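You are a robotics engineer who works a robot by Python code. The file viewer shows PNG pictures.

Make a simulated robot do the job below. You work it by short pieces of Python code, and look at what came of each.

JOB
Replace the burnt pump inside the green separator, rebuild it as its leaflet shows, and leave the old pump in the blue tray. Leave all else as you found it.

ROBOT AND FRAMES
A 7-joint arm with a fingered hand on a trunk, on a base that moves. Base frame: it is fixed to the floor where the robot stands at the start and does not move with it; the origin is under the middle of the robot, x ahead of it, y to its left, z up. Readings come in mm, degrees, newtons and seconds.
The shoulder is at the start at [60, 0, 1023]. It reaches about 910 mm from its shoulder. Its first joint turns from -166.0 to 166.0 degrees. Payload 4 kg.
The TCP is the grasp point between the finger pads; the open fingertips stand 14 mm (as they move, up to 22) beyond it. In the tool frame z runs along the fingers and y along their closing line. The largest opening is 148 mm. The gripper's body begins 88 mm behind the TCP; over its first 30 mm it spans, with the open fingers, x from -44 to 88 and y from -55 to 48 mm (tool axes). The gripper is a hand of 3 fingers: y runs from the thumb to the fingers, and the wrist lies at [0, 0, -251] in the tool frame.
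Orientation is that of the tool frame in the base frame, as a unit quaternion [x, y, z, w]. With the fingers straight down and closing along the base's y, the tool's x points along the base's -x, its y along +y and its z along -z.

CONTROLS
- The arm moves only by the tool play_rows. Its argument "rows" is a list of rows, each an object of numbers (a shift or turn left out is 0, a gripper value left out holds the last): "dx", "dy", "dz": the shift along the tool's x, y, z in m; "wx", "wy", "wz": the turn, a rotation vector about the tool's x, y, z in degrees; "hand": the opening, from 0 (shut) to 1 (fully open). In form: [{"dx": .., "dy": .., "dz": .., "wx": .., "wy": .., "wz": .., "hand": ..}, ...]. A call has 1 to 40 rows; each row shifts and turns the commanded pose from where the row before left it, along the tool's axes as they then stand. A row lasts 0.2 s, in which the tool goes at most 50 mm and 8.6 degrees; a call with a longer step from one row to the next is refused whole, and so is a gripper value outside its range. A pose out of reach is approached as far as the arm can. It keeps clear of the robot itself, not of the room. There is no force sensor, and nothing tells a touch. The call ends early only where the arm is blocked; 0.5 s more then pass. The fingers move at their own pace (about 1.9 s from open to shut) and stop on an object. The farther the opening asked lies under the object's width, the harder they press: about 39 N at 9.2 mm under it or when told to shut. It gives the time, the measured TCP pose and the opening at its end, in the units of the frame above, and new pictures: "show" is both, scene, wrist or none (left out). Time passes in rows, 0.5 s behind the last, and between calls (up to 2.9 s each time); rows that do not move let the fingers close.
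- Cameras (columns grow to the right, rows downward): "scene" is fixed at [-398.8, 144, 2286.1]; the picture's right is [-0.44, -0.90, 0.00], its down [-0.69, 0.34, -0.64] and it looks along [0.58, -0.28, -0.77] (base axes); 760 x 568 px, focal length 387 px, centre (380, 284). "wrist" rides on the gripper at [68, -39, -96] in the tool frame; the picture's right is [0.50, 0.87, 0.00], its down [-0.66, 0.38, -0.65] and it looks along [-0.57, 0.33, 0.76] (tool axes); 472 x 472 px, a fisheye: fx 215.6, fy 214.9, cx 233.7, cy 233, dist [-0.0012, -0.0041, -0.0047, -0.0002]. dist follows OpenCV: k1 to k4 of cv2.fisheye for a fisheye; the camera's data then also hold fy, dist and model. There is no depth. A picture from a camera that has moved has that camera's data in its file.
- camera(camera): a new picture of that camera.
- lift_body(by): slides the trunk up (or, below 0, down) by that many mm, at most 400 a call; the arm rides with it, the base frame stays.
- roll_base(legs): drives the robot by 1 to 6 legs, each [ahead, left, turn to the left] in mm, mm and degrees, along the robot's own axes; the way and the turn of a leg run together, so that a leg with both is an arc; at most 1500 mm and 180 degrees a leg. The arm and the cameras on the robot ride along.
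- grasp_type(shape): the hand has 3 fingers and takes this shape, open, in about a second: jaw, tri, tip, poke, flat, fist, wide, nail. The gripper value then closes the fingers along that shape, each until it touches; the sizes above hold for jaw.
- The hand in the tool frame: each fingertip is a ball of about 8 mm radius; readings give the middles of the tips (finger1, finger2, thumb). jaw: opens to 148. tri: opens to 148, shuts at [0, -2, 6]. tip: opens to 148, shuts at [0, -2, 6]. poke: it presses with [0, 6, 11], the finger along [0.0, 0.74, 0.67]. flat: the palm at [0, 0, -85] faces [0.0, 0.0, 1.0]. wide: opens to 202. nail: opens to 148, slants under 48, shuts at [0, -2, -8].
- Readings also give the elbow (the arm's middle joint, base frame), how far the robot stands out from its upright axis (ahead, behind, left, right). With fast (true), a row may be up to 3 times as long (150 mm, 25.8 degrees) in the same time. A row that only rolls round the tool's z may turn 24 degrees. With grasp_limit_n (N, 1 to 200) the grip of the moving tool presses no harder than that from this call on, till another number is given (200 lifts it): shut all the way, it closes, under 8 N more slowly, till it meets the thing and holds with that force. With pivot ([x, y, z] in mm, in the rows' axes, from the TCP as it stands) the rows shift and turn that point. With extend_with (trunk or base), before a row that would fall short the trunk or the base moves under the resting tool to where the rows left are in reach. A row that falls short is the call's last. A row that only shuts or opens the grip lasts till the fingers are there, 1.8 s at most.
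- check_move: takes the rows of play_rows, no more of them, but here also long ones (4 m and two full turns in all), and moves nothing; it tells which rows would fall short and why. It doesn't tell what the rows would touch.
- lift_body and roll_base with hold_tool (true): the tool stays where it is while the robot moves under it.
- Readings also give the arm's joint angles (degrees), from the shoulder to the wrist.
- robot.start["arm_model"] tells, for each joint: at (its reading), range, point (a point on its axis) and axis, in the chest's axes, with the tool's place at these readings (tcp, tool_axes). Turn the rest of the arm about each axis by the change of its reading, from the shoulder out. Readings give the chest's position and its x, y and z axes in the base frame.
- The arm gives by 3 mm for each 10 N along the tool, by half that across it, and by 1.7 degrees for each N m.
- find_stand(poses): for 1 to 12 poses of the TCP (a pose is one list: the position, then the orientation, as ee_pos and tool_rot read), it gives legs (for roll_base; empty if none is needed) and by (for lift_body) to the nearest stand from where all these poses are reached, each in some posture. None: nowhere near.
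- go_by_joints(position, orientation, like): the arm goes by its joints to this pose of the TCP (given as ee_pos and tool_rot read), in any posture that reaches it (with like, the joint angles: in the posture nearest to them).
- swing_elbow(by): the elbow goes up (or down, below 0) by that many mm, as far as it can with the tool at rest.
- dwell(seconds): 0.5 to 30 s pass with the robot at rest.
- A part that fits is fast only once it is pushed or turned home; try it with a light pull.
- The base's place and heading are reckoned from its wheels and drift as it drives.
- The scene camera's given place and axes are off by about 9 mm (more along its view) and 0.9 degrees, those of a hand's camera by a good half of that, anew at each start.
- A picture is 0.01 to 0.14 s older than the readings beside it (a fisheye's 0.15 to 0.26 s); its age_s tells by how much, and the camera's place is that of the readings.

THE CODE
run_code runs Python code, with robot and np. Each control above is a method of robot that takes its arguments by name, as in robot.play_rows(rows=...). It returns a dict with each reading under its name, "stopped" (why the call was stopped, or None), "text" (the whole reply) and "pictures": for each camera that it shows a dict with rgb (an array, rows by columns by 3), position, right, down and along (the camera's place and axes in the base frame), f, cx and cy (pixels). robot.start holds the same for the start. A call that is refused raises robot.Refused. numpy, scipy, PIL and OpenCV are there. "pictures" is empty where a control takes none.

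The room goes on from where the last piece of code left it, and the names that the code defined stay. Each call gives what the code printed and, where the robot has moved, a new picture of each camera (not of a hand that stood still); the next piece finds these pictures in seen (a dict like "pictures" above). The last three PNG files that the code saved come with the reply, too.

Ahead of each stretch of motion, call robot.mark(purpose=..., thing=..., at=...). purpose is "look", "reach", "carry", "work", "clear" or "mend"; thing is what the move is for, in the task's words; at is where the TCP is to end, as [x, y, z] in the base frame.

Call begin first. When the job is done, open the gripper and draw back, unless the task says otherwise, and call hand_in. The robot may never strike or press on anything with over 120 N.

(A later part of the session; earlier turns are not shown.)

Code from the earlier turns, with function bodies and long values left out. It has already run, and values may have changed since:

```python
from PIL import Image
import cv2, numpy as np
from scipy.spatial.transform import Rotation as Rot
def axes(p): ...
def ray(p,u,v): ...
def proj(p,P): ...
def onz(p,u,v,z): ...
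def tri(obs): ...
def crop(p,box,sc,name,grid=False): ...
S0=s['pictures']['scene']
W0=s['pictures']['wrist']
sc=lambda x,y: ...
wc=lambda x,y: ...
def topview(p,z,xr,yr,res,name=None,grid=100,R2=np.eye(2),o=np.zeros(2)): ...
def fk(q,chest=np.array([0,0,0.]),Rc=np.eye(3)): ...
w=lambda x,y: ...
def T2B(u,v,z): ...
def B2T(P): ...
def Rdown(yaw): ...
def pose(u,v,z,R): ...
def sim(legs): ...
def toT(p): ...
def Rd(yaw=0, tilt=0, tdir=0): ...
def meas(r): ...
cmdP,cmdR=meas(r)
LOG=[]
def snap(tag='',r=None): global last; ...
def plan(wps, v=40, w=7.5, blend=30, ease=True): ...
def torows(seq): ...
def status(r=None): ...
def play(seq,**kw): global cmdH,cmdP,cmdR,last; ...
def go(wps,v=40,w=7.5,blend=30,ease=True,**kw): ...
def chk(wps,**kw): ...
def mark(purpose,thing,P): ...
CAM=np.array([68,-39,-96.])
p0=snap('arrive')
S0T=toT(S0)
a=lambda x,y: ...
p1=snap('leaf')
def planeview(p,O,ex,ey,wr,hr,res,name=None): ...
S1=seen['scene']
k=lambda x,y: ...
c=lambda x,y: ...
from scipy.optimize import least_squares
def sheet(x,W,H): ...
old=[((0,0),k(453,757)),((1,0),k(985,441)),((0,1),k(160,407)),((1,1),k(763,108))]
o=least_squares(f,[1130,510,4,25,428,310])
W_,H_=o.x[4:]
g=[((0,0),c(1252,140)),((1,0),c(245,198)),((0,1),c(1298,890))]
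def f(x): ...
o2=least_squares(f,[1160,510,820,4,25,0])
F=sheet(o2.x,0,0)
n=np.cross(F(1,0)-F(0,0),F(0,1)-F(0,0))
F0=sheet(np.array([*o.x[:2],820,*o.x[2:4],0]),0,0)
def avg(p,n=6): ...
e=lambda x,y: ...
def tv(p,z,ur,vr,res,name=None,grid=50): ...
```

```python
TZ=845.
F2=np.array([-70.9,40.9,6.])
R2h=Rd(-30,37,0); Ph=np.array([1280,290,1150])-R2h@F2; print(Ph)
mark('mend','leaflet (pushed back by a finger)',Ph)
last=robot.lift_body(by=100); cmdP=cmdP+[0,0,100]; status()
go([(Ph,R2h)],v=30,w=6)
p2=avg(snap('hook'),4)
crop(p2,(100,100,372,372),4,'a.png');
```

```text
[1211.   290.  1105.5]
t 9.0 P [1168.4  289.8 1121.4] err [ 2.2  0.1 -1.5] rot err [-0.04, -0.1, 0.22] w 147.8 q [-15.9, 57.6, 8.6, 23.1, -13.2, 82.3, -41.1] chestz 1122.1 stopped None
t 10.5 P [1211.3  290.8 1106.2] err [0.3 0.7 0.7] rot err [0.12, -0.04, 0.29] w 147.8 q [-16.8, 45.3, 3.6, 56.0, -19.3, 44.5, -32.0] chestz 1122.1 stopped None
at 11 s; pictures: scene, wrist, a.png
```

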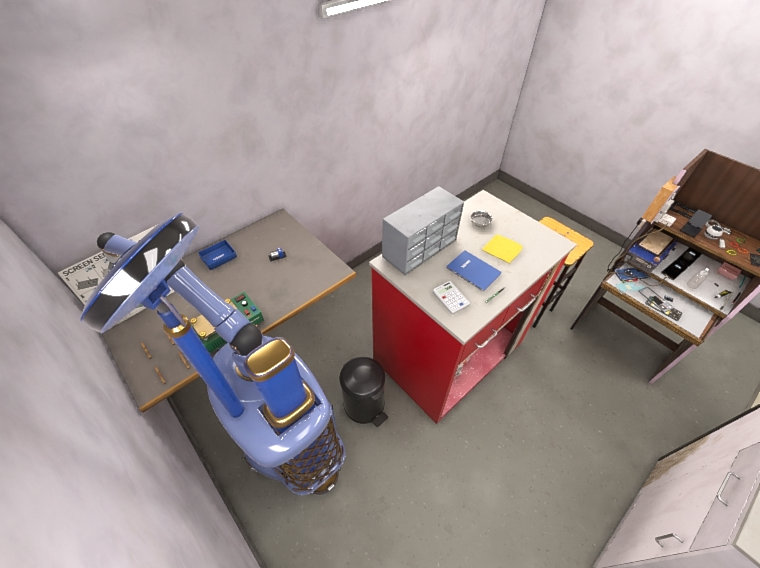

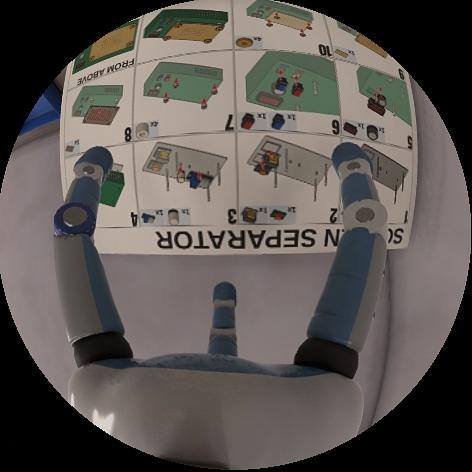

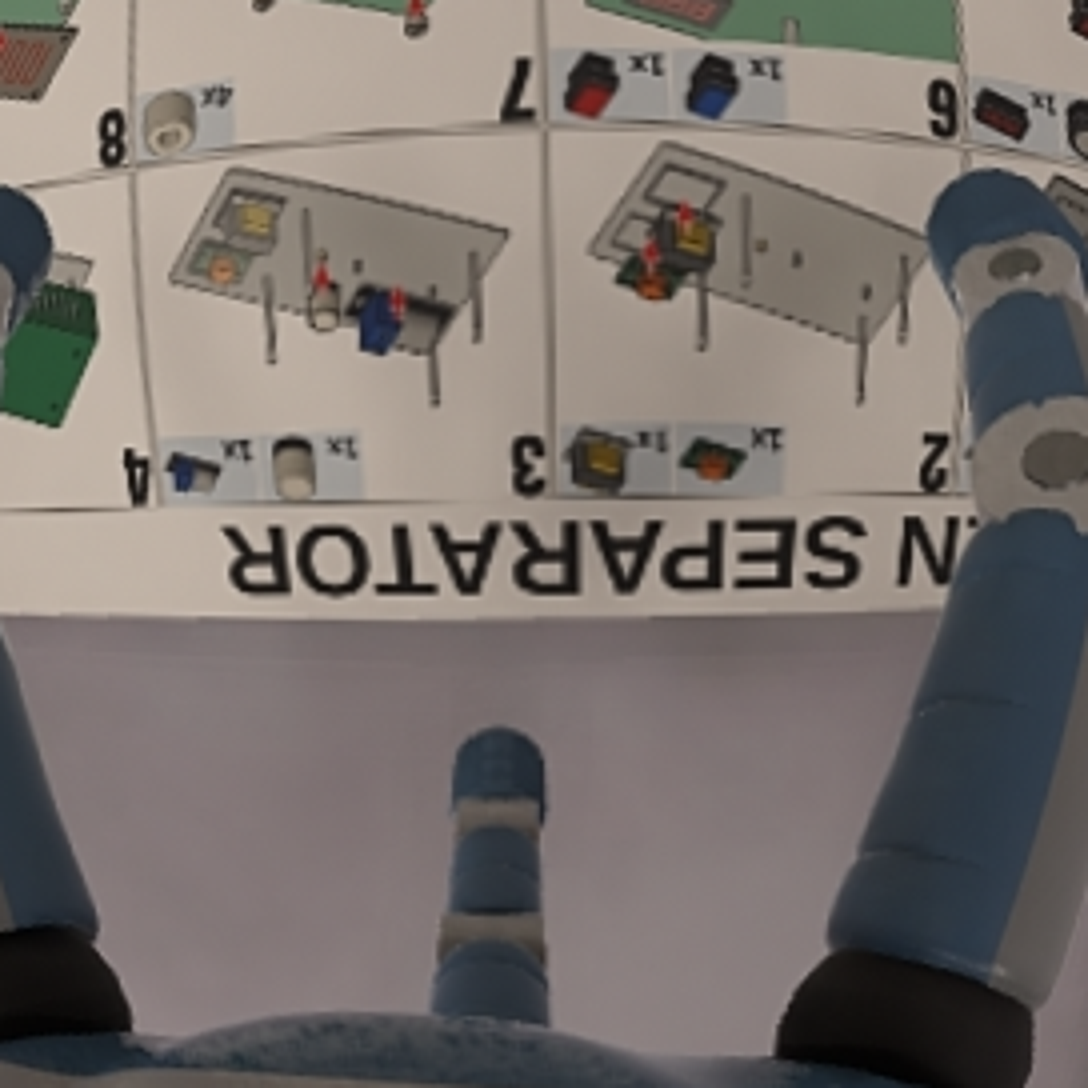

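```python
def overlay(p,pts,box,sc_,name,rad=None,lines=None):
    x0,y0,x1,y1=box
    im=np.array(Image.fromarray(p['rgb']).crop(box).resize((int((x1-x0)*sc_),int((y1-y0)*sc_)),Image.BICUBIC))
    g=lambda uv:(int(round((uv[0]-x0+.5)*sc_)),int(round((uv[1]-y0+.5)*sc_)))
    for i,P in enumerate(pts):
        uv=proj(p,P); cv2.drawMarker(im,g(uv),(255,0,255),cv2.MARKER_CROSS,12,1)
        if rad: cv2.circle(im,g(uv),int(rad/np.linalg.norm(P-p['position'])*215*sc_),(0,255,0),1)
    for L in lines or []:
        cv2.polylines(im,[np.array([g(q) for q in proj(p,np.array(L))])],False,(0,255,255),1,cv2.LINE_AA)
    if name: Image.fromarray(im).save(name)
    return im
T_=[p2['P']+p2['R']@t for t in p2['tips']]
print([proj(p2,t) for t in T_])
print(p2['R'].T@(p2['position']-p2['P']),np.round(p2['R'].T@axes(p2),4).tolist())
ims=[overlay(p2,T_,b,8,None,rad=8) for b in [(60,130,130,200),(190,260,260,330),(315,130,385,200)]]
Image.fromarray(np.hstack(ims)).save('a.png')
planeview(p2,F(0,0),F(1,0)-F(0,0),F(0,1)-F(0,0),(-20,450),(-20,340),0.3,'b.png');
```

```text
[array([363.5, 166.7]), array([235.5, 296.2]), array([108.4, 164.7])]
[ 67.7 -40.6 -95. ] [[0.5005, -0.6542, -0.567], [0.8657, 0.3799, 0.3258], [0.0023, -0.6539, 0.7566]]
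at 11 s; pictures: a.png, b.png
```

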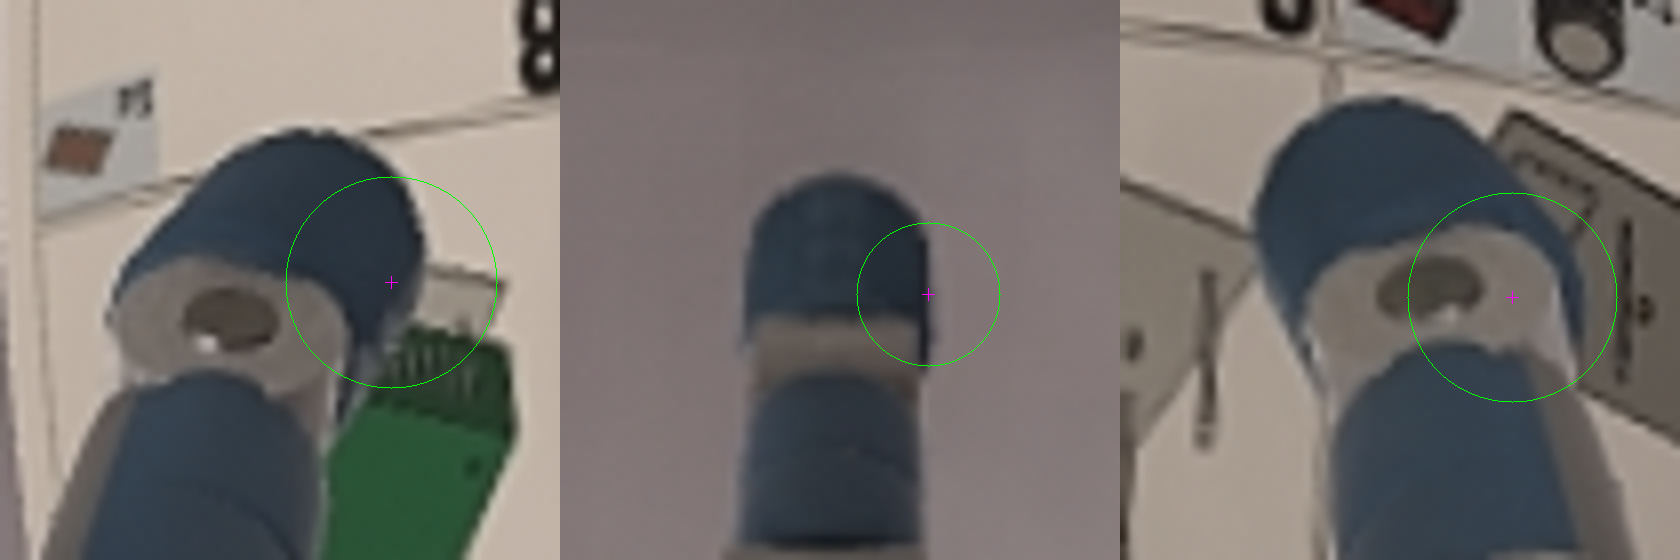

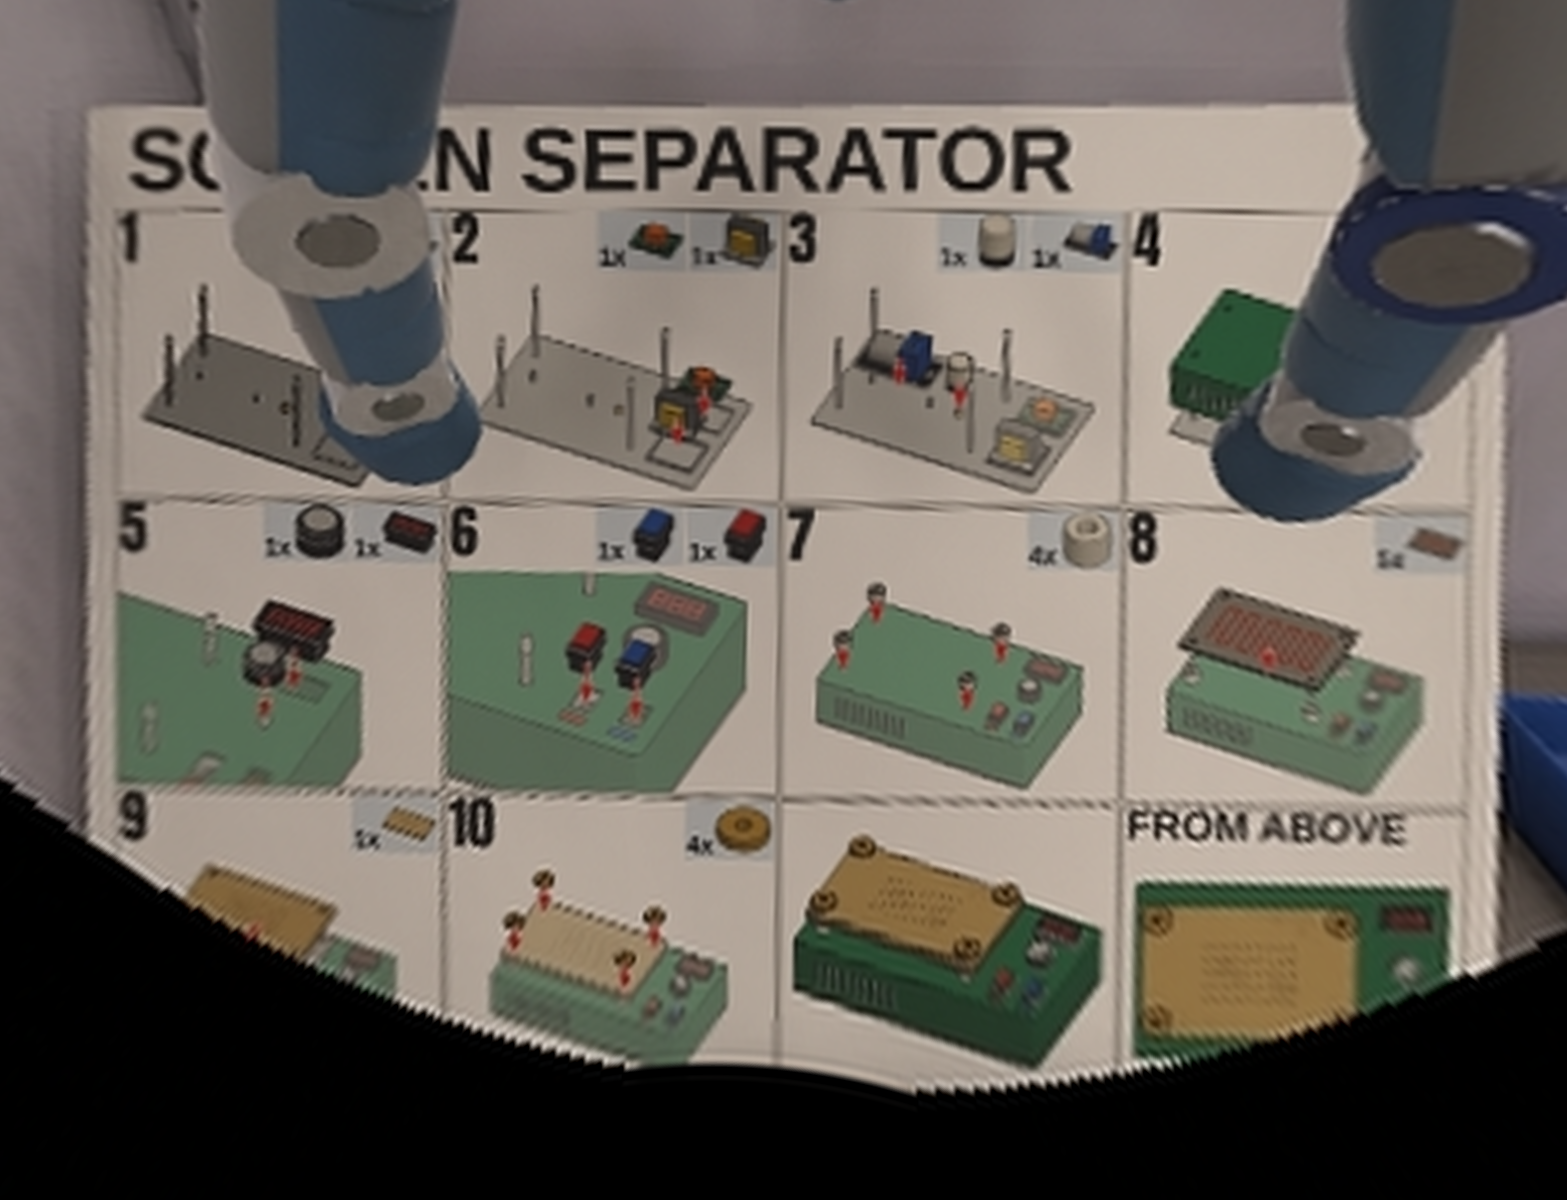

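```python
RC0=np.array([[0.5,-0.6556,-0.5657],[0.866,0.3785,0.3266],[0,-0.6532,0.7571]]);u_,_,vt=np.linalg.svd(RC0);RC0=u_@vt
print([np.round(p['R'].T@(p['position']-p['P']),1) for p in LOG],[np.round(Rot.from_matrix((p['R'].T@axes(p))@RC0.T).as_rotvec(degrees=True),2).tolist() for p in LOG])
EX=np.zeros(6)
def toolpose(p):
    # mean of the two readings of the pose (TCP reading, camera reading)
    Rb=axes(p)@RC0.T; Pb=p['position']-Rb@CAM
    R=Rot.from_matrix([p['R'],Rb]).mean().as_matrix(); return (p['P']+Pb)/2,R
def cal(p,ex=None,d=None):
    ex=EX if ex is None else ex
    if 'tp' not in p: p['tp']=toolpose(p)
    P,R=p['tp']
    if d is None: d=p.get('d')
    if d is not None: P=P+d[:3]; R=Rot.from_rotvec(d[3:],degrees=True).as_matrix()@R
    Rc=R@RC0@Rot.from_rotvec(ex[3:],degrees=True).as_matrix()
    q=dict(p); q['position']=P+R@(CAM+RC0@ex[:3]); q['right'],q['down'],q['along']=Rc.T; q['P']=P;q['R']=R
    return q
def toolcam(ex):
    q=dict(p1); q['tp']=(np.zeros(3),np.eye(3)); q['d']=None; return cal(q,ex)
O_,ex_,ey_=F(0,0),F(1,0)-F(0,0),F(0,1)-F(0,0)
A=cv2.cvtColor(planeview(p1,O_,ex_,ey_,(0,430),(0,310),0.5),cv2.COLOR_RGB2GRAY);B=cv2.cvtColor(planeview(p2,O_,ex_,ey_,(0,430),(0,310),0.5),cv2.COLOR_RGB2GRAY)
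M=[]
for a_,b_ in [(165,270),(195,270),(185,225),(160,222),(265,222),(285,215),(275,268),(300,268),(170,150),(195,178),(255,150),(270,130),(300,178),(185,88),(215,178),(240,300-5),(275,295),(150,295),(140,130),(200,135),(255,70),(285,60),(320,178),(165,62),(215,90)]:
    x=int(a_*2);y=int((310-b_)*2);h=22
    if y-h-25<0: continue
    t=A[y-h:y+h+1,x-h:x+h+1];w=B[y-h-25:y+h+26,x-h-25:x+h+26]
    m=cv2.matchTemplate(w,t,cv2.TM_CCOEFF_NORMED);_,mx,_,l=cv2.minMaxLoc(m)
    if mx>0.8:
        da=(l[0]-25)*.5;db=-(l[1]-25)*.5
        M.append([(p1,*proj(p1,O_+a_*ex_+b_*ey_)),(p2,*proj(p2,O_+(a_+da)*ex_+(b_+db)*ey_))])
print(len(M))
TIPOBS=[(np.array([71,41,6.]),(346,156.4)),(np.array([-71,41,6.]),(224.3,292.6)),(np.array([0,-82,6.]),(97.6,160.1))]
def f(x):
    ex=x[:6];res=[ex[:3]/5,ex[3:]/0.6,x[6:8]/2]
    tc=toolcam(ex)
    for t,uv in TIPOBS:
        rad=np.array([t[0],t[1],0]);rad/=np.linalg.norm(rad)
        res.append((proj(tc,t+rad*x[6]+[0,0,x[7]])-uv)/0.7)
    cs={id(p):cal(p,ex) for p in (p1,p2)}
    for m in M: res.append(np.concatenate([proj(cs[id(p)],X)-[u,v] for X in [tri([(cs[id(p)],u,v) for p,u,v in m])[0]] for p,u,v in m])/1.0)
    return np.concatenate(res)
o=least_squares(f,np.zeros(8));print(np.round(o.x,2).tolist(),o.fun[8:14],np.std(o.fun[14:]));EX=o.x[:6].copy()
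c1,c2=cal(p1),cal(p2)
X=np.array([tri([(cal(p),u,v) for p,u,v in m])[0] for m in M]);cen=X.mean(0);n=np.linalg.svd(X-cen)[2][2];print(cen,np.round(n,3).tolist(),np.std((X-cen)@n))
def onplane(p,u,v,cen,n):
    o,d=ray(p,u,v);return o+d*((cen-o)@n)/(d@n)
print('top edge',onplane(c2,225,254,cen,n),'TL',onplane(c2,410,245,cen,n),'BL',onplane(c1,*c(1252,140),cen,n),'BR',onplane(c1,*c(245,198),cen,n))
print('tips',[np.round((c1['P']+c1['R']@t-cen)@n,1) for t in p1['tips']])
```

```text
[array([ 66.6, -38. , -96.5]), array([ 66.8, -39.1, -96.2]), array([ 67.7, -40.6, -95. ])] [[0.02, -0.05, -0.06], [-0.08, -0.13, 0.02], [0.09, -0.11, -0.03]]
22
[7.35, 4.73, -0.16, 0.59, 0.31, 0.03, -0.19, 0.83] [ 0.6  0.6 -0.6 -0.9 -0.1  0. ] 0.5138906156901852
[1247.3  286.9  986.7] [-0.868, -0.002, 0.496] 2.501486536939774
top edge [1318.4  290.  1111.3] TL [1315.2  544.2 1106.5] BL [1146.6  537.2  811.3] BR [1166.7   75.8  845. ]
tips [np.float64(110.9), np.float64(29.0), np.float64(110.6)]
at 11 s; pictures: none, as the robot has not moved
```

```python
def fitsheet():
    obs=[(c1,(0,0),c(1252,140)),(c1,(1,0),c(245,198)),(c1,(0,1),c(1298,890)),(c2,(0,1),(410,245))]
    def f(x):
        F=sheet(np.array([x[0],x[1],TZ,x[2],x[3],0]),0,0)
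        r=[proj(p,F(a*x[4],b*x[4]*H_/W_))-uv for p,(a,b),uv in obs]
        n=np.cross(F(1,0)-F(0,0),F(0,1)-F(0,0))
        for m in M:
            X=onplane(c1,*m[0][1:],F(0,0),n); r.append((proj(c2,X)-m[1][1:])*0.5)
        return np.concatenate(r)
    o=least_squares(f,[1140,500,3.5,30,425]);print(o.x,o.fun[:8],o.fun[8:].std())
    F=sheet(np.array([*o.x[:2],TZ,*o.x[2:4],0]),0,0);W=o.x[4];n=np.cross(F(1,0)-F(0,0),F(0,1)-F(0,0))
    print('top mid',F(W/2,W*H_/W_),onplane(c2,225,254,F(0,0),n),'BR',F(W,0),'tip',(c1['P']+c1['R']@F2-F(0,0))@n)
fitsheet()
c0=cal(p0)
print('old BR',onz(c0,*e(465,125),TZ),'back edge',onz(c0,*e(330,308),TZ),onz(c1,*c(150,478),TZ))
```

```text
[1136.2  510.3    4.3   31.6  435.5] [ 1.1 -0.   0.7  1.2 -0.  -1.  -1.5  0.7] 0.6559046846718871
top mid [1315.2  305.5 1109.7] [1317.5  290.  1111.5] BR [1169.   76.  845.] tip 24.469501416054225
old BR [1109.4   64.5  845. ] back edge [1337.7   52.9  845. ] [1357.  -152.4  845. ]
at 11 s; pictures: none, as the robot has not moved
```

```python
tp=lambda x:np.array(x,float)-R2h@F2
mark('mend','leaflet',tp([1300,292,1109]))
go([(tp([1333,300,1130]),),(tp([1330,300,1110]),)],v=18,blend=8)
go([(tp([1300,292,1109]),)],v=7)
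p3=snap('pull1');c3=cal(p3)
planeview(c3,O_,ex_,ey_,(-20,450),(-20,340),0.5,'a.png');
```

```text
t 12.2 P [1261.4  299.8 1064.8] err [ 0.4 -0.3 -0.7] rot err [-0.05, -0.05, -0.01] w 147.8 q [-16.7, 62.4, 4.7, 30.7, -18.4, 52.2, -35.9] chestz 1122.1 stopped None
t 13.9 P [1232.6  293.3 1064.2] err [ 1.5  1.3 -0.3] rot err [0.12, -0.14, 0.16] w 147.8 q [-16.7, 51.7, 3.2, 51.4, -19.5, 42.6, -32.0] chestz 1122.1 stopped None
at 14 s; pictures: scene, wrist, a.png
```

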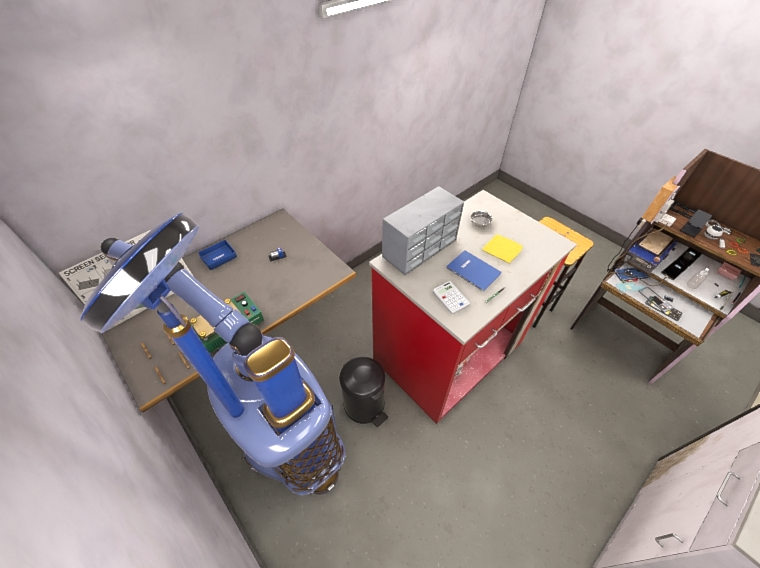

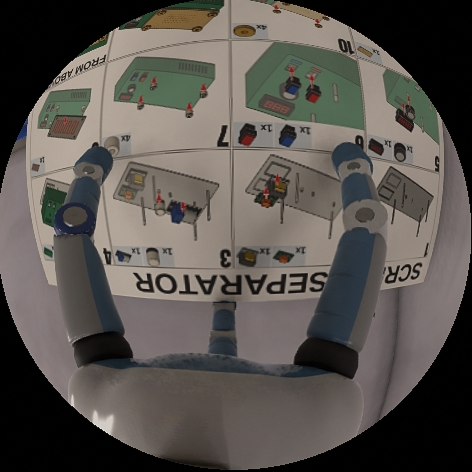

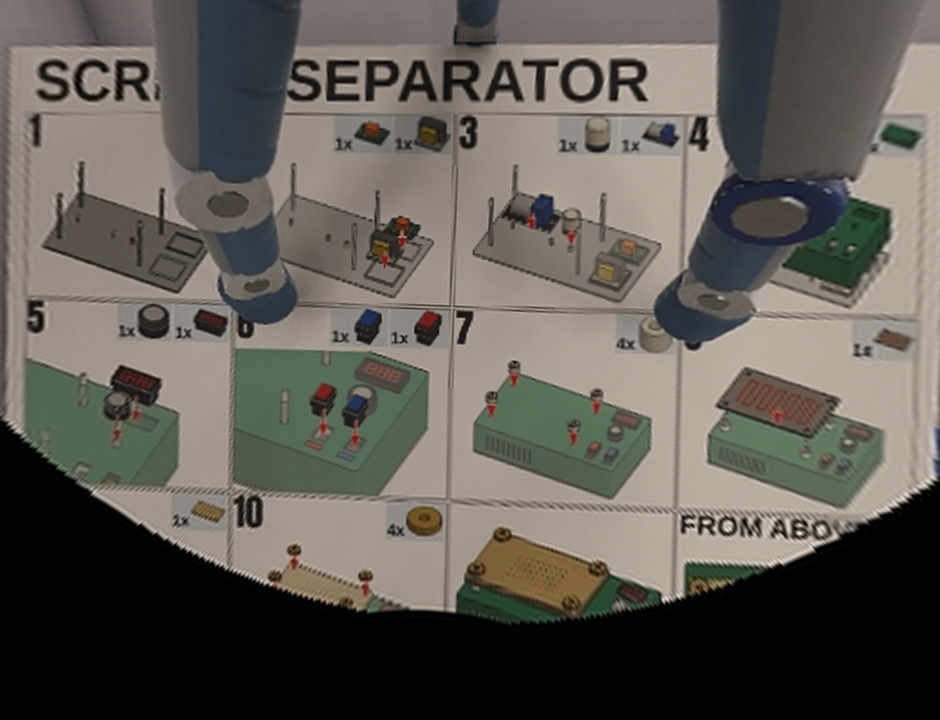

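```python
def savg(n=4): return dict(seen['scene'],rgb=np.mean([robot.camera(camera='scene')['pictures']['scene']['rgb'] for _ in range(n)],0).astype(np.uint8))
S2=savg()
im=np.hstack([np.array(crop(S_,(45,215,175,345),5,'t.png')) for S_ in (S0,S1,S2)])
import os; os.remove('t.png')
Image.fromarray(im).save('a.png')
```

```text
at 14 s; pictures: a.png
```

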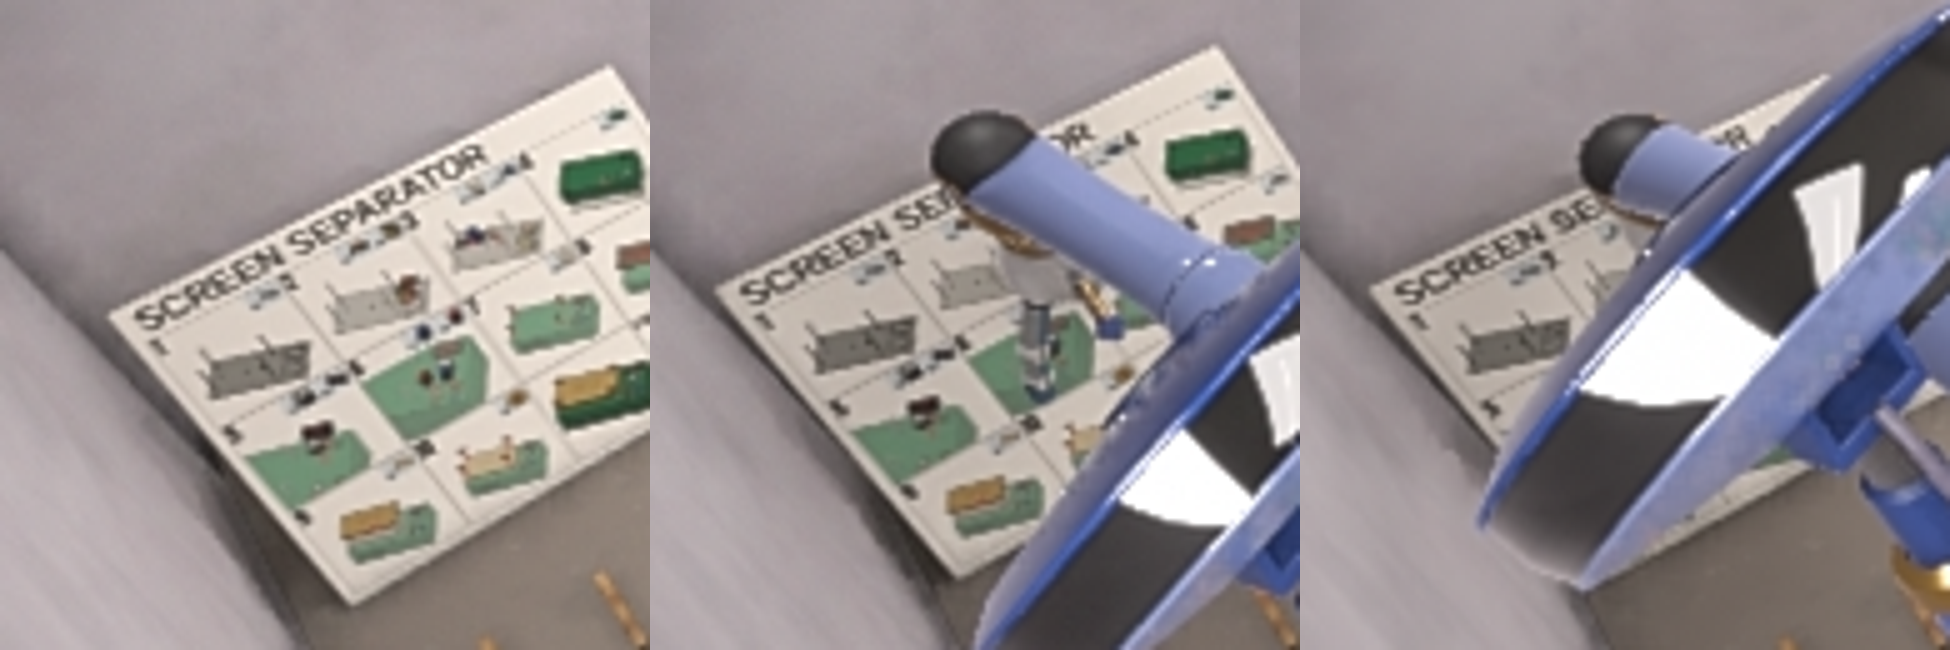

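```python
X0=np.array([1136.2,510.3,TZ,4.3,31.6,0]);WW=435.5;HH=WW*H_/W_
def sheetview(p,x,res=0.5,name=None):
    F=sheet(x,0,0);return planeview(p,F(0,0),F(1,0)-F(0,0),F(0,1)-F(0,0),(0,WW),(0,HH),res,name)
REF=[cv2.cvtColor(sheetview(c_,X0),cv2.COLOR_RGB2GRAY) for c_ in (c2,c1)]
def fitpose(p,x,S=50,flat=False):
    for it in range(3):
        B=cv2.cvtColor(sheetview(p,x),cv2.COLOR_RGB2GRAY);F=sheet(x,0,0);ob=[]
        Bp=cv2.copyMakeBorder(B,S,S,S,S,cv2.BORDER_REPLICATE)
        for A in REF:
          for y in range(24,A.shape[0]-24,30):
            for x_ in range(24,A.shape[1]-24,30):
                t=A[y-22:y+23,x_-22:x_+23]
                if cv2.cornerMinEigenVal(t,9).max()<2e-3 or (t<12).any(): continue
                s_=S if it==0 else 12
                m=cv2.matchTemplate(Bp[y+S-22-s_:y+S+23+s_,x_+S-22-s_:x_+S+23+s_],t,cv2.TM_CCOEFF_NORMED);_,mx,_,l=cv2.minMaxLoc(m)
                if mx>0.85: ob.append((x_*.5,HH-y*.5,proj(p,F((x_+l[0]-s_)*.5,HH-(y+l[1]-s_)*.5))))
        def f(z):
            G=sheet(z,0,0);return np.concatenate([(proj(p,np.array([G(a,b) for a,b,_ in ob]))-np.array([o[2] for o in ob])).ravel()])
        o=least_squares(f,x,loss='cauchy');x=o.x
    G=sheet(x,0,0);print(len(ob),x,'med',np.median(abs(o.fun)),'top mid',G(WW/2,HH),'bottom mid',G(WW/2,0));return x
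x3=fitpose(c3,X0);G=sheet(X0,0,0);print(G(WW/2,HH),G(WW/2,0))
```

```text
338 [1132.2  512.5  846.6    2.4   30.5   -0.2] med 0.4489646282198052 top mid [1299.4  302.8 1115.1] bottom mid [1141.7  295.   847.3]
[1315.   305.4 1109.8] [1152.5  293.2  845. ]
at 14 s; pictures: none, as the robot has not moved
```

```python
mark('mend','leaflet',tp([1258,294,1109]))
go([(tp([1258,294,1109]),)],v=7)
p4=snap('pull2');c4=cal(p4)
x4=fitpose(c4,x3+[-40,0,0,0,0,0])
```

```text
t 16.0 P [1190.5  294.1 1064.4] err [ 1.5  0.1 -0.1] rot err [0.12, -0.14, 0.16] w 147.6 q [-19.1, 42.6, 0.9, 68.1, -21.1, 35.6, -27.1] chestz 1122.1 stopped None
322 [1088.6  516.4  846.5    1.2   31.7   -0.2] med 0.4643905220838178 top mid [1257.2  303.5 1111.7] bottom mid [1093.7  298.7  847.3]
at 16 s; pictures: scene, wrist
```

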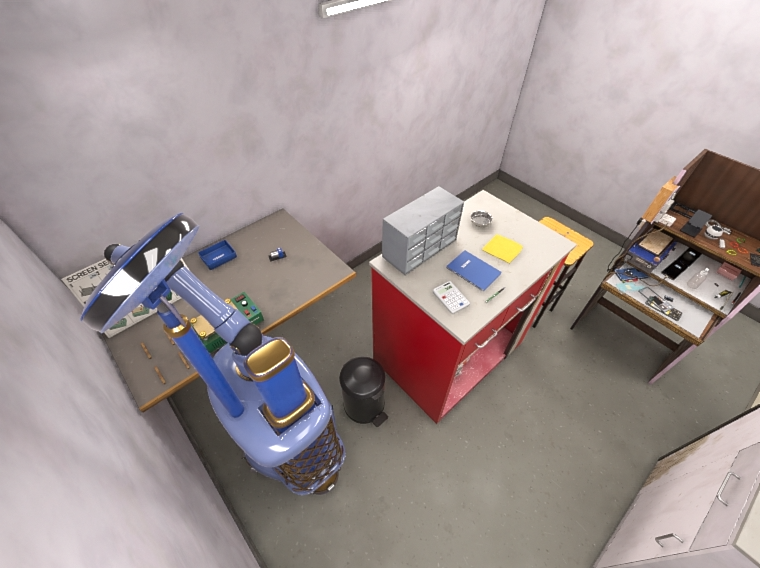

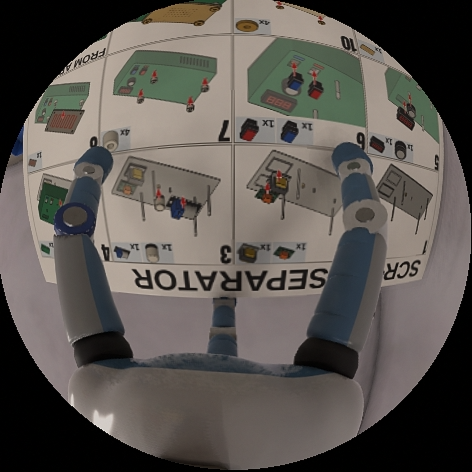

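```python
Ra=Rd(-45)
mark('clear','leaflet',cmdP+[0,0,35])
go([(cmdP+[3,0,38],),(cmdP+[-70,-20,50],),([850,120,1125],Ra)],blend=20)
p5=avg(snap('sep high'),4)
mark('reach','thumb nut',[850,120,1025])
last=robot.lift_body(by=-100); cmdP=cmdP+[0,0,-100]; status()
p6=avg(snap('sep low'),4)
S3=savg()
Image.fromarray(np.hstack([np.array(Image.fromarray(S_['rgb']).crop((45,215,215,345)).resize((850,650),Image.BICUBIC)) for S_ in (S0,S3)])).save('a.png')
crop(p5,(60,0,412,300),4,'b.png');crop(p6,(60,0,412,300),4,'c.png');
```

```text
t 19.0 P [ 851.5  119.8 1125.6] err [ 1.5 -0.2  0.6] rot err [-0.02, -0.26, 0.12] w 147.5 q [-3.0, -0.2, -0.3, 111.4, 0.0, 68.7, -42.5] chestz 1122.1 stopped None
t 20.8 P [ 851.1  118.3 1025.5] err [ 1.1 -1.7  0.5] rot err [-0.06, -0.1, 0.12] w 147.5 q [-3.1, -0.1, -0.3, 111.3, -0.1, 68.8, -42.4] chestz 1022.8 stopped None
at 21 s; pictures: scene, wrist, a.png, b.png, c.png
```

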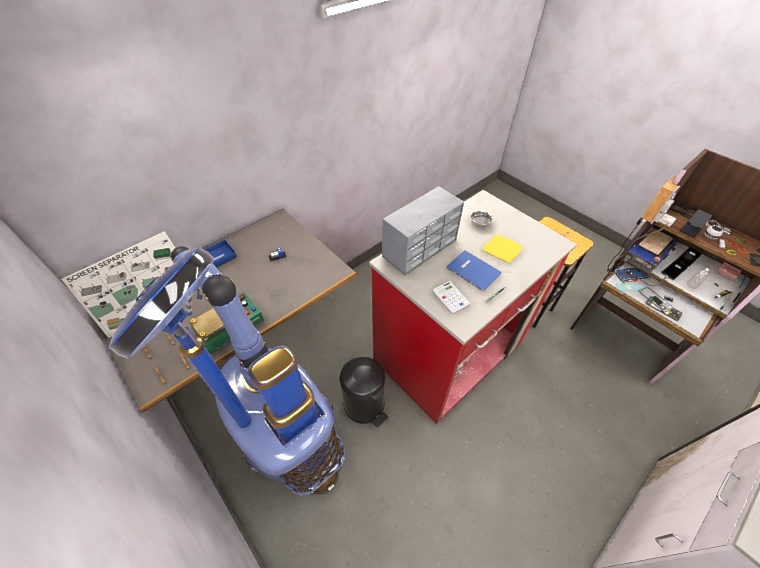

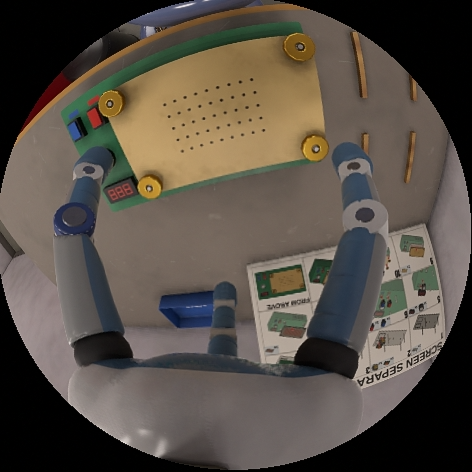

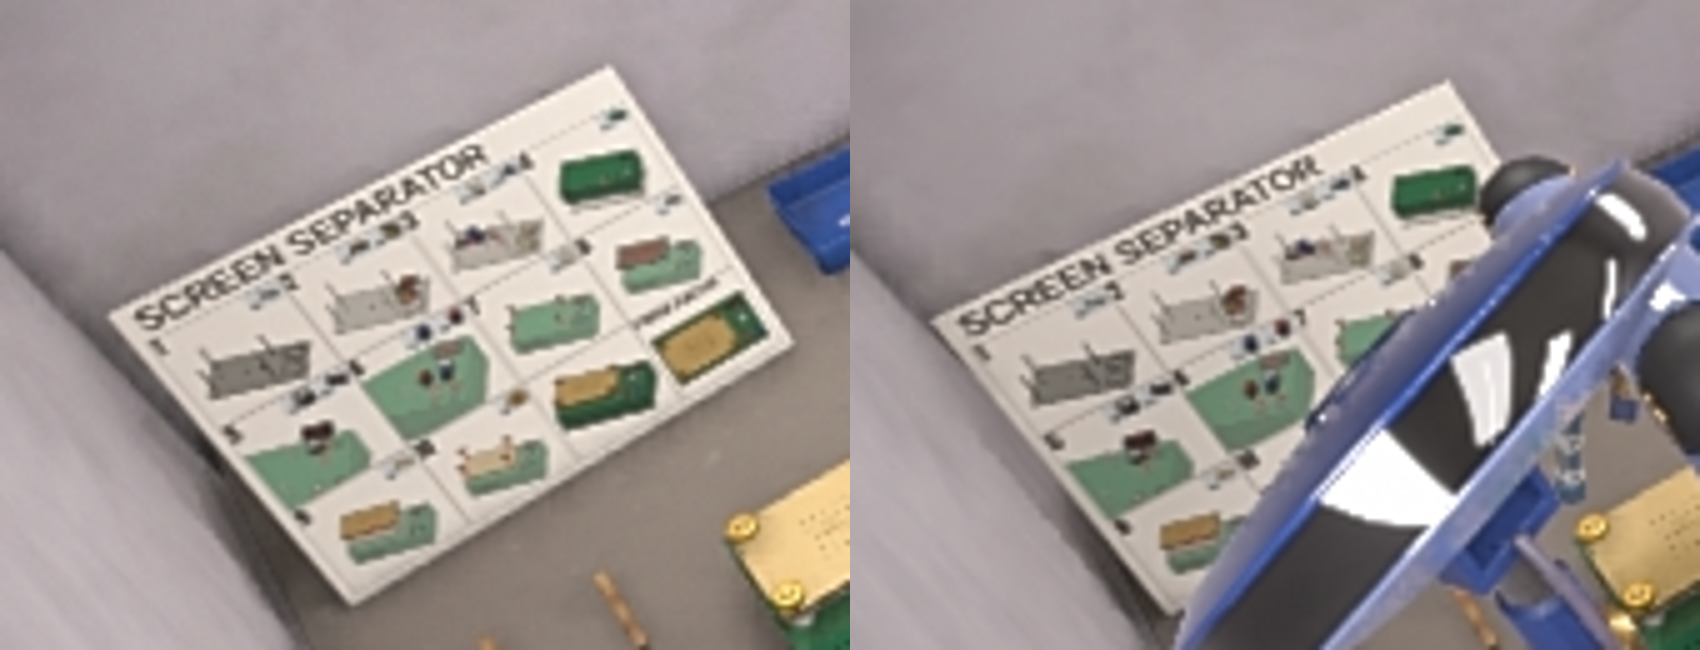

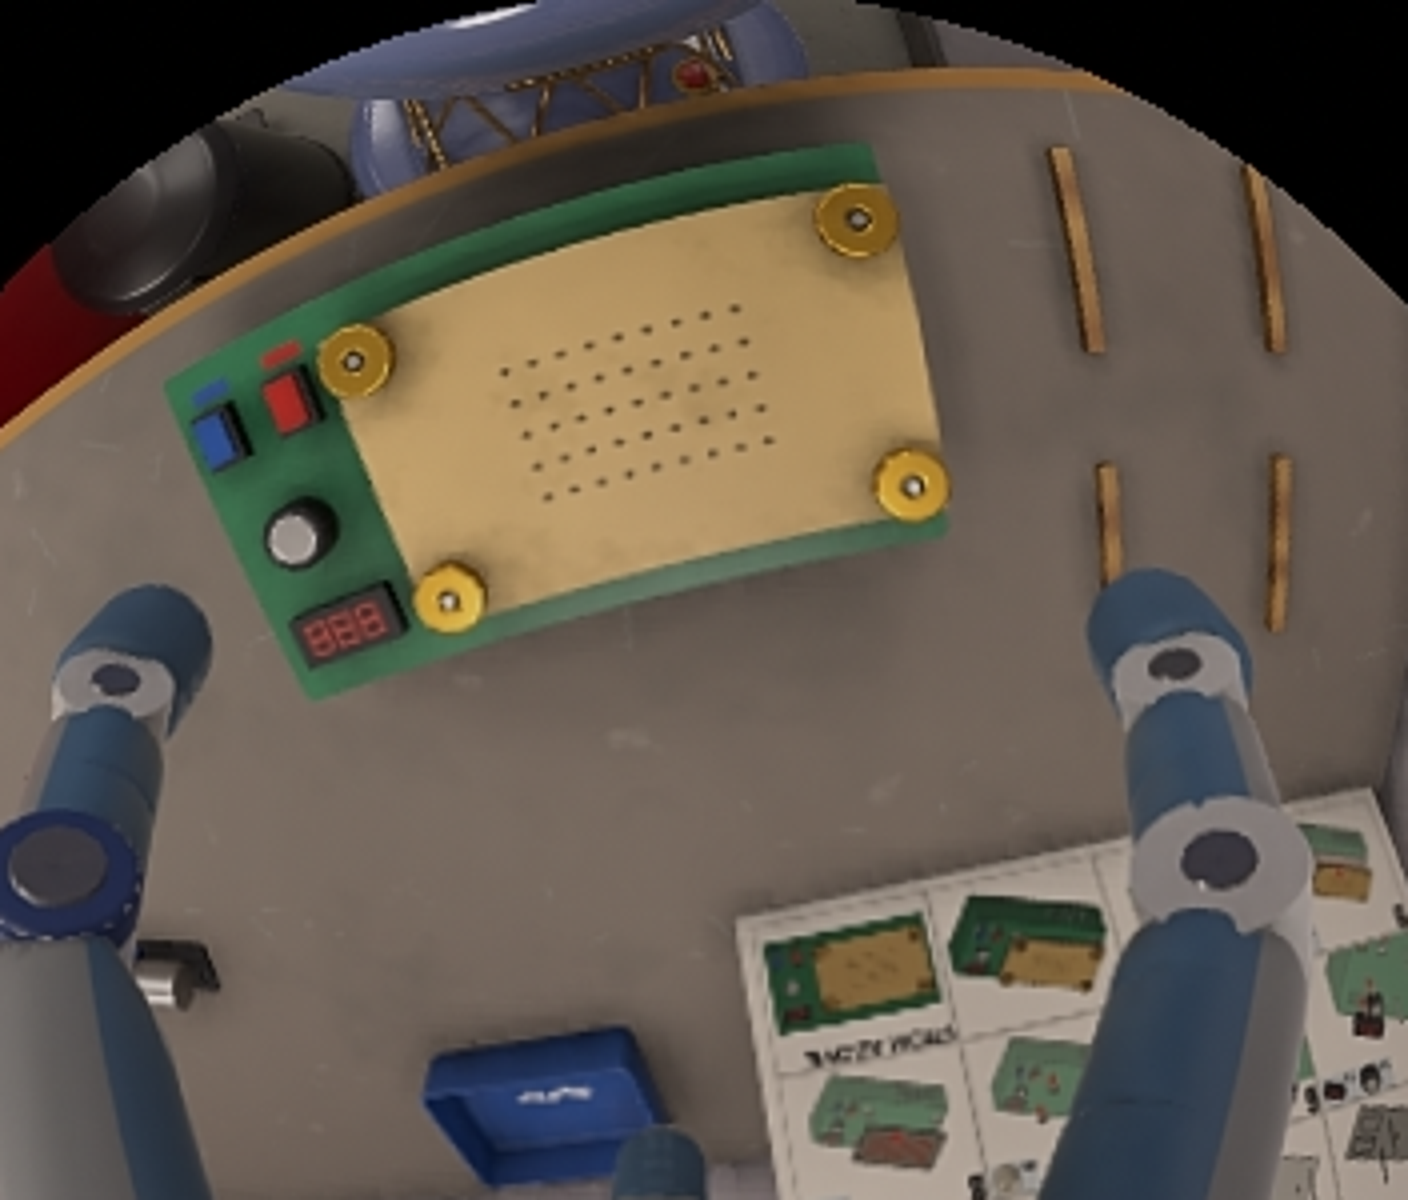

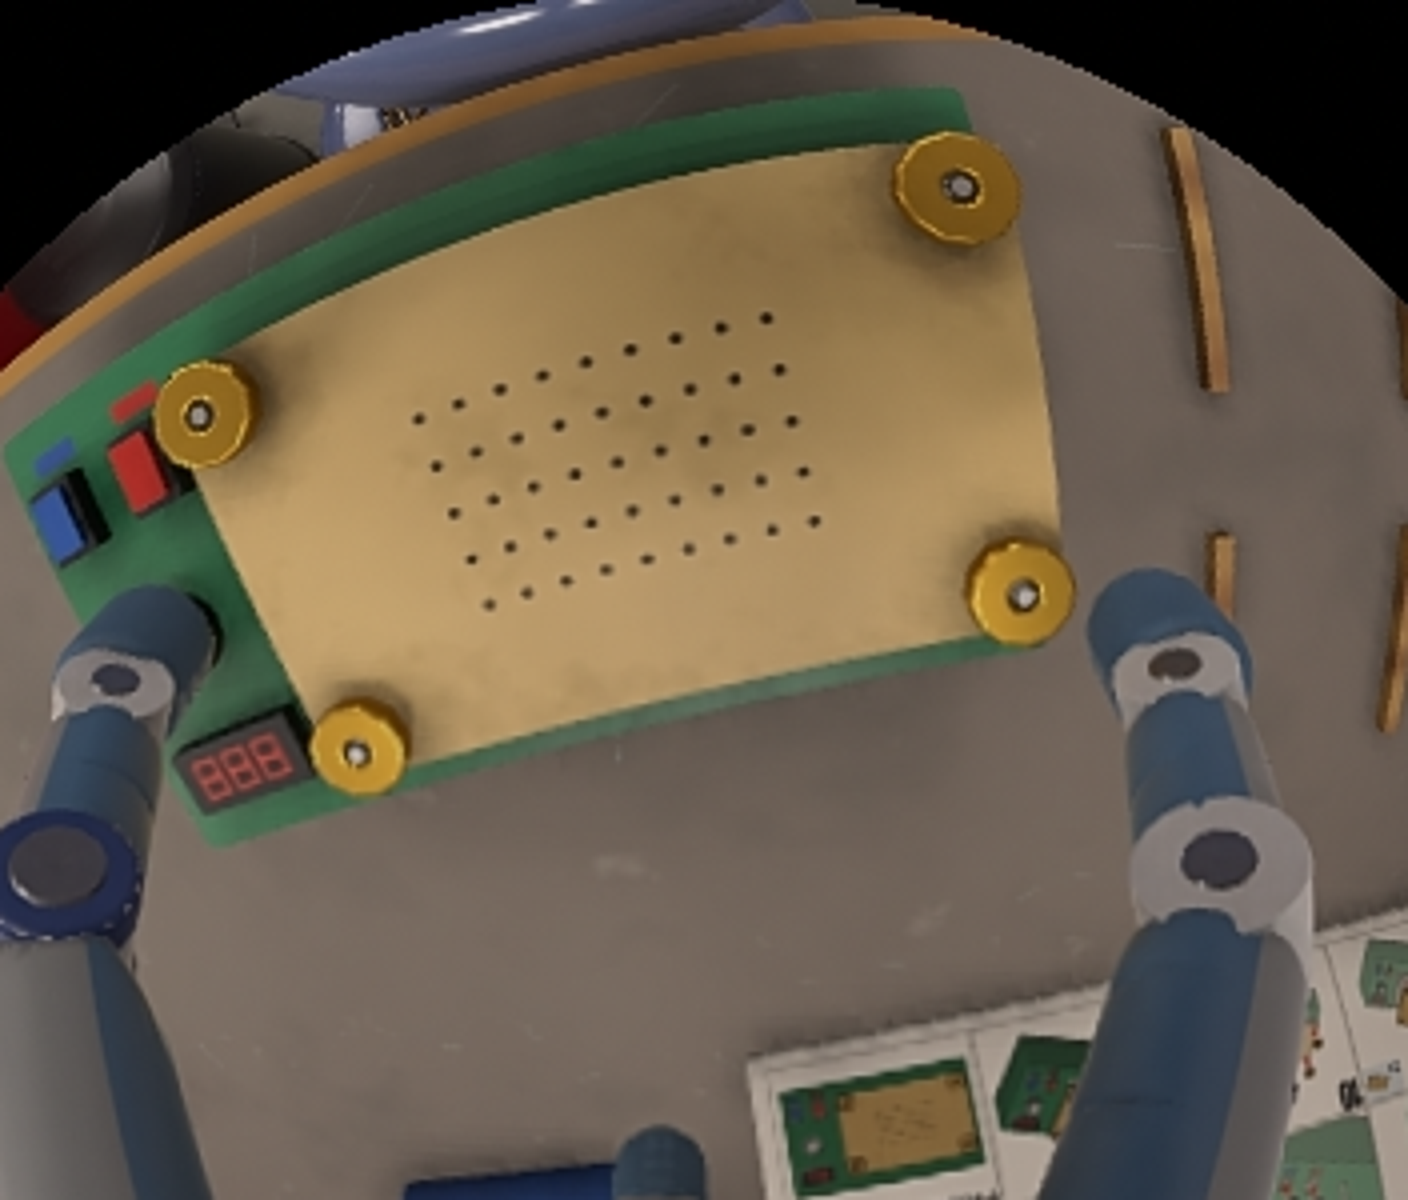

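```python
def blob(p,u,v,r=3,dark=True,it=3):
    g=cv2.cvtColor(p['rgb'],cv2.COLOR_RGB2GRAY).astype(np.float32)
    for _ in range(it):
        w=cv2.getRectSubPix(g,(2*r+1,2*r+1),(float(u),float(v)));bg=np.median(np.concatenate([w[0],w[-1],w[:,0],w[:,-1]]))
        d=(bg-w) if dark else (w-bg);d=np.maximum(d-0.2*d.max(),0);yy,xx=np.mgrid[-r:r+1,-r:r+1]
        u+=(d*xx).sum()/d.sum();v+=(d*yy).sum()/d.sum()
    return u,v
b4=lambda x,y:(60+x/4-.5,y/4-.5)
OBS={}  # name -> list of (pic,u,v)
def add(name,p,uv): OBS.setdefault(name,[]).append((p,*uv))
# corner dots: near-right, near-left, far-left, far-right
cd={id(p0):[a(598,493),a(759,594),a(672,680),a(510,598)],id(p5):[b4(505,372),b4(735,308),b4(769,440),b4(548,497)],id(p6):[b4(419,419),b4(766,318),b4(815,521),b4(490,604)]}
for p in (p0,p5,p6):
    Q=[onz(cal(p),*blob(p,*uv,r=2),938) for uv in cd[id(p)]]
    for i in range(5):
        for j in range(9):
            s_,t_=i/4,j/8;X=Q[0]*(1-s_)*(1-t_)+Q[1]*(1-s_)*t_+Q[2]*s_*t_+Q[3]*s_*(1-t_)
            if i%2==0 and j%2==0: add(f'd{i}{j}',p,blob(p,*proj(cal(p),X),r=2 if p is p0 else 3))
for nm,l in dict(sFR=[a(534,378),b4(353,361),b4(199,414)],sBR=[a(360,612),b4(449,601),b4(357,754)],sBL=[a(711,769),b4(914,486),b4(1024,595)],sFL=[None,b4(858,218),b4(960,186)],
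   cvFR=[a(300,88),b4(165,383),b4(3,447)],cvBR=[a(90,508),b4(313,701),b4(215,849)],cvFL=[None,b4(872,143),b4(960,88)],
   scr=[a(268,662),b4(630,740),b4(620,866)],st1a=[None,b4(1060,148),b4(1179,128)],st1b=[None,b4(1095,351),b4(1216,390)],st2a=[None,b4(1106,464),b4(1224,534)],st4a=[None,b4(1283,455),b4(1412,527)],st4b=[None,b4(1276,631),b4(1388,731)],
   trayc=[e(300,140),b4(626,1026),None]).items():
    for p,uv in zip((p0,p5,p6),l):
        if uv is not None: add(nm,p,uv)
add('trayc',p1,c(143,250))
from scipy.sparse import lil_matrix
PTS={}
def BA(extra=None,sp=0.6,sr=0.1,verbose=True):
    global EX,TIPD
    pics=[];
    for l in OBS.values():
        for p,_,_ in l:
            if not any(p is q for q in pics): pics.append(p)
    names=[n for n,l in OBS.items() if len(l)>=2];ix={id(p):i for i,p in enumerate(pics)}
    X0=[tri([(cal(p),u,v) for p,u,v in OBS[n]])[0] for n in names]
    by=[[(i,u,v,0.25 if n[0]=='d' else (0.4 if n[0]=='s' and n[1] in 'FB' else 1.0)) for i,n in enumerate(names) for q,u,v in OBS[n] if q is p] for p in pics]
    by=[np.array(b).reshape(-1,4) for b in by];npi=len(pics)
    def f(x):
        ex=x[:6];D=x[8:8+6*npi].reshape(-1,6);X=x[8+6*npi:].reshape(-1,3)
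        res=[ex[:3]/5,ex[3:]/0.6,x[6:8]/2,(D/[sp,sp,sp,sr,sr,sr]).ravel()];tc=toolcam(ex)
        for t,uv in TIPOBS:
            rad=np.array([t[0],t[1],0]);rad/=np.linalg.norm(rad);res.append((proj(tc,t+rad*x[6]+[0,0,x[7]])-uv)/0.7)
        for p,d,b in zip(pics,D,by): res.append(((proj(cal(p,ex,d),X[b[:,0].astype(int)])-b[:,1:3])/b[:,3:]).ravel())
        if extra: res.append(extra(dict(zip(names,X)),ex))
        return np.concatenate(res)
    o=least_squares(f,np.concatenate([EX,[0,0],np.zeros(6*npi),np.ravel(X0)]),loss='soft_l1',f_scale=2)
    EX=o.x[:6].copy();TIPD=o.x[6:8]
    for p,d in zip(pics,o.x[8:8+6*npi].reshape(-1,6)): p['d']=d.copy()
    PTS.update(dict(zip(names,o.x[8+6*npi:].reshape(-1,3))))
    C=np.linalg.inv(o.jac.T@o.jac)
    if verbose:
        print('EX',np.round(o.x[:8],2).tolist(),'sd',np.round(np.sqrt(np.diag(C))[:8],2).tolist(),'rms',np.sqrt(np.mean(o.fun**2)))
        for p in pics: print(p['tag'],np.round(p['d'],2).tolist())
    return o
o=BA()
for n,X in PTS.items():
    if n[0]!='d' or n in('d00','d08','d40','d48'): print(n,X,[np.round(proj(cal(p),X)-[u,v],1).tolist() for p,u,v in OBS[n]])
```

```text
EX [6.62, 3.4, -0.8, -0.35, 0.61, 0.19, -0.51, 0.04] sd [1.02, 1.37, 2.49, 0.29, 0.34, 0.21, 1.42, 1.88] rms 0.455801316567702
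arrive [-1.16, 0.08, -0.11, -0.0, 0.04, 0.03]
sep high [1.18, -0.66, -0.21, -0.05, -0.14, -0.01]
sep low [0.11, 0.47, 0.47, 0.01, 0.02, 0.03]
leaf [-0.12, 0.06, -0.13, 0.02, 0.01, -0.02]
d00 [782.5  88.2 948. ] [[0.0, -0.0], [0.1, 0.0], [-0.1, 0.0]]
d08 [782.8 159.4 947.9] [[0.0, -0.0], [-0.1, 0.1], [0.1, -0.0]]
d40 [826.7  87.9 947.6] [[-0.1, 0.1], [0.1, 0.1], [-0.1, -0.1]]
d48 [827.  159.2 947.1] [[-0.1, 0.1], [0.1, 0.0], [-0.0, -0.1]]
sFR [760.7  47.6 957.6] [[0.1, -0.1], [0.2, -0.0], [-0.1, 0.2]]
sBR [847.8  47.2 957. ] [[-0.0, 0.0], [0.0, -0.0], [-0.0, -0.0]]
sBL [849.3 200.3 954.3] [[-0.0, 0.0], [-0.0, 0.1], [0.0, -0.1]]
sFL [761.  200.8 954.1] [[0.0, 0.1], [-0.0, -0.1]]
cvFR [730.2 -37.6 921.2] [[-0.1, 0.1], [0.2, -0.1], [-0.2, -0.1]]
cvBR [877.  -37.7 921.9] [[0.1, -0.1], [-0.1, 0.2], [0.0, -0.0]]
cvFL [730.2 220.4 914.4] [[-0.1, -0.1], [0.0, 0.1]]
scr [971.3  65.6 848.1] [[-0.0, 0.1], [-0.0, 0.1], [0.0, -0.2]]
st1a [727.3 314.1 855.1] [[0.1, 0.2], [-0.0, -0.2]]
st1b [822.9 312.8 853.9] [[-0.0, 0.2], [0.0, -0.1]]
st2a [873.9 308.7 861.7] [[0.0, -0.0], [-0.0, 0.0]]
st4a [877.6 414.9 850.9] [[-0.2, 0.3], [0.2, -0.3]]
st4b [971.  409.  857.6] [[0.0, -0.0], [-0.0, 0.0]]
trayc [1175.9   -1.2  846.4] [[-0.4, -0.0], [0.2, 1.4], [0.1, -0.9]]
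at 21 s; pictures: none, as the robot has not moved
```

```python
def circ(C,r,n=40): t=np.linspace(0,2*np.pi,n);return np.array(C)+np.c_[r*np.cos(t),r*np.sin(t),0*t]
def around(p,X,hw=25,sc_=10,lines=None,pts=(),rad=None):
    u,v=np.round(proj(p,X)).astype(int);return overlay(p,list(pts),(u-hw,v-hw,u+hw,v+hw),sc_,None,rad=rad,lines=lines)
def save(rows,name='a.png'):
    if isinstance(rows[0],np.ndarray): rows=[rows]
    Image.fromarray(np.vstack([np.hstack(r) for r in rows])).save(name)
NS=['sFR','sBR','sBL','sFL']
c5,c6,c0=cal(p5),cal(p6),cal(p0)
save([[around(p,PTS[n],20,10) for n in NS] for p in (c6,c0,c5)])
tv(c6,947.5,(720,900),(20,240),0.16,'b.png',grid=10);
```

```text
at 21 s; pictures: a.png, b.png
```

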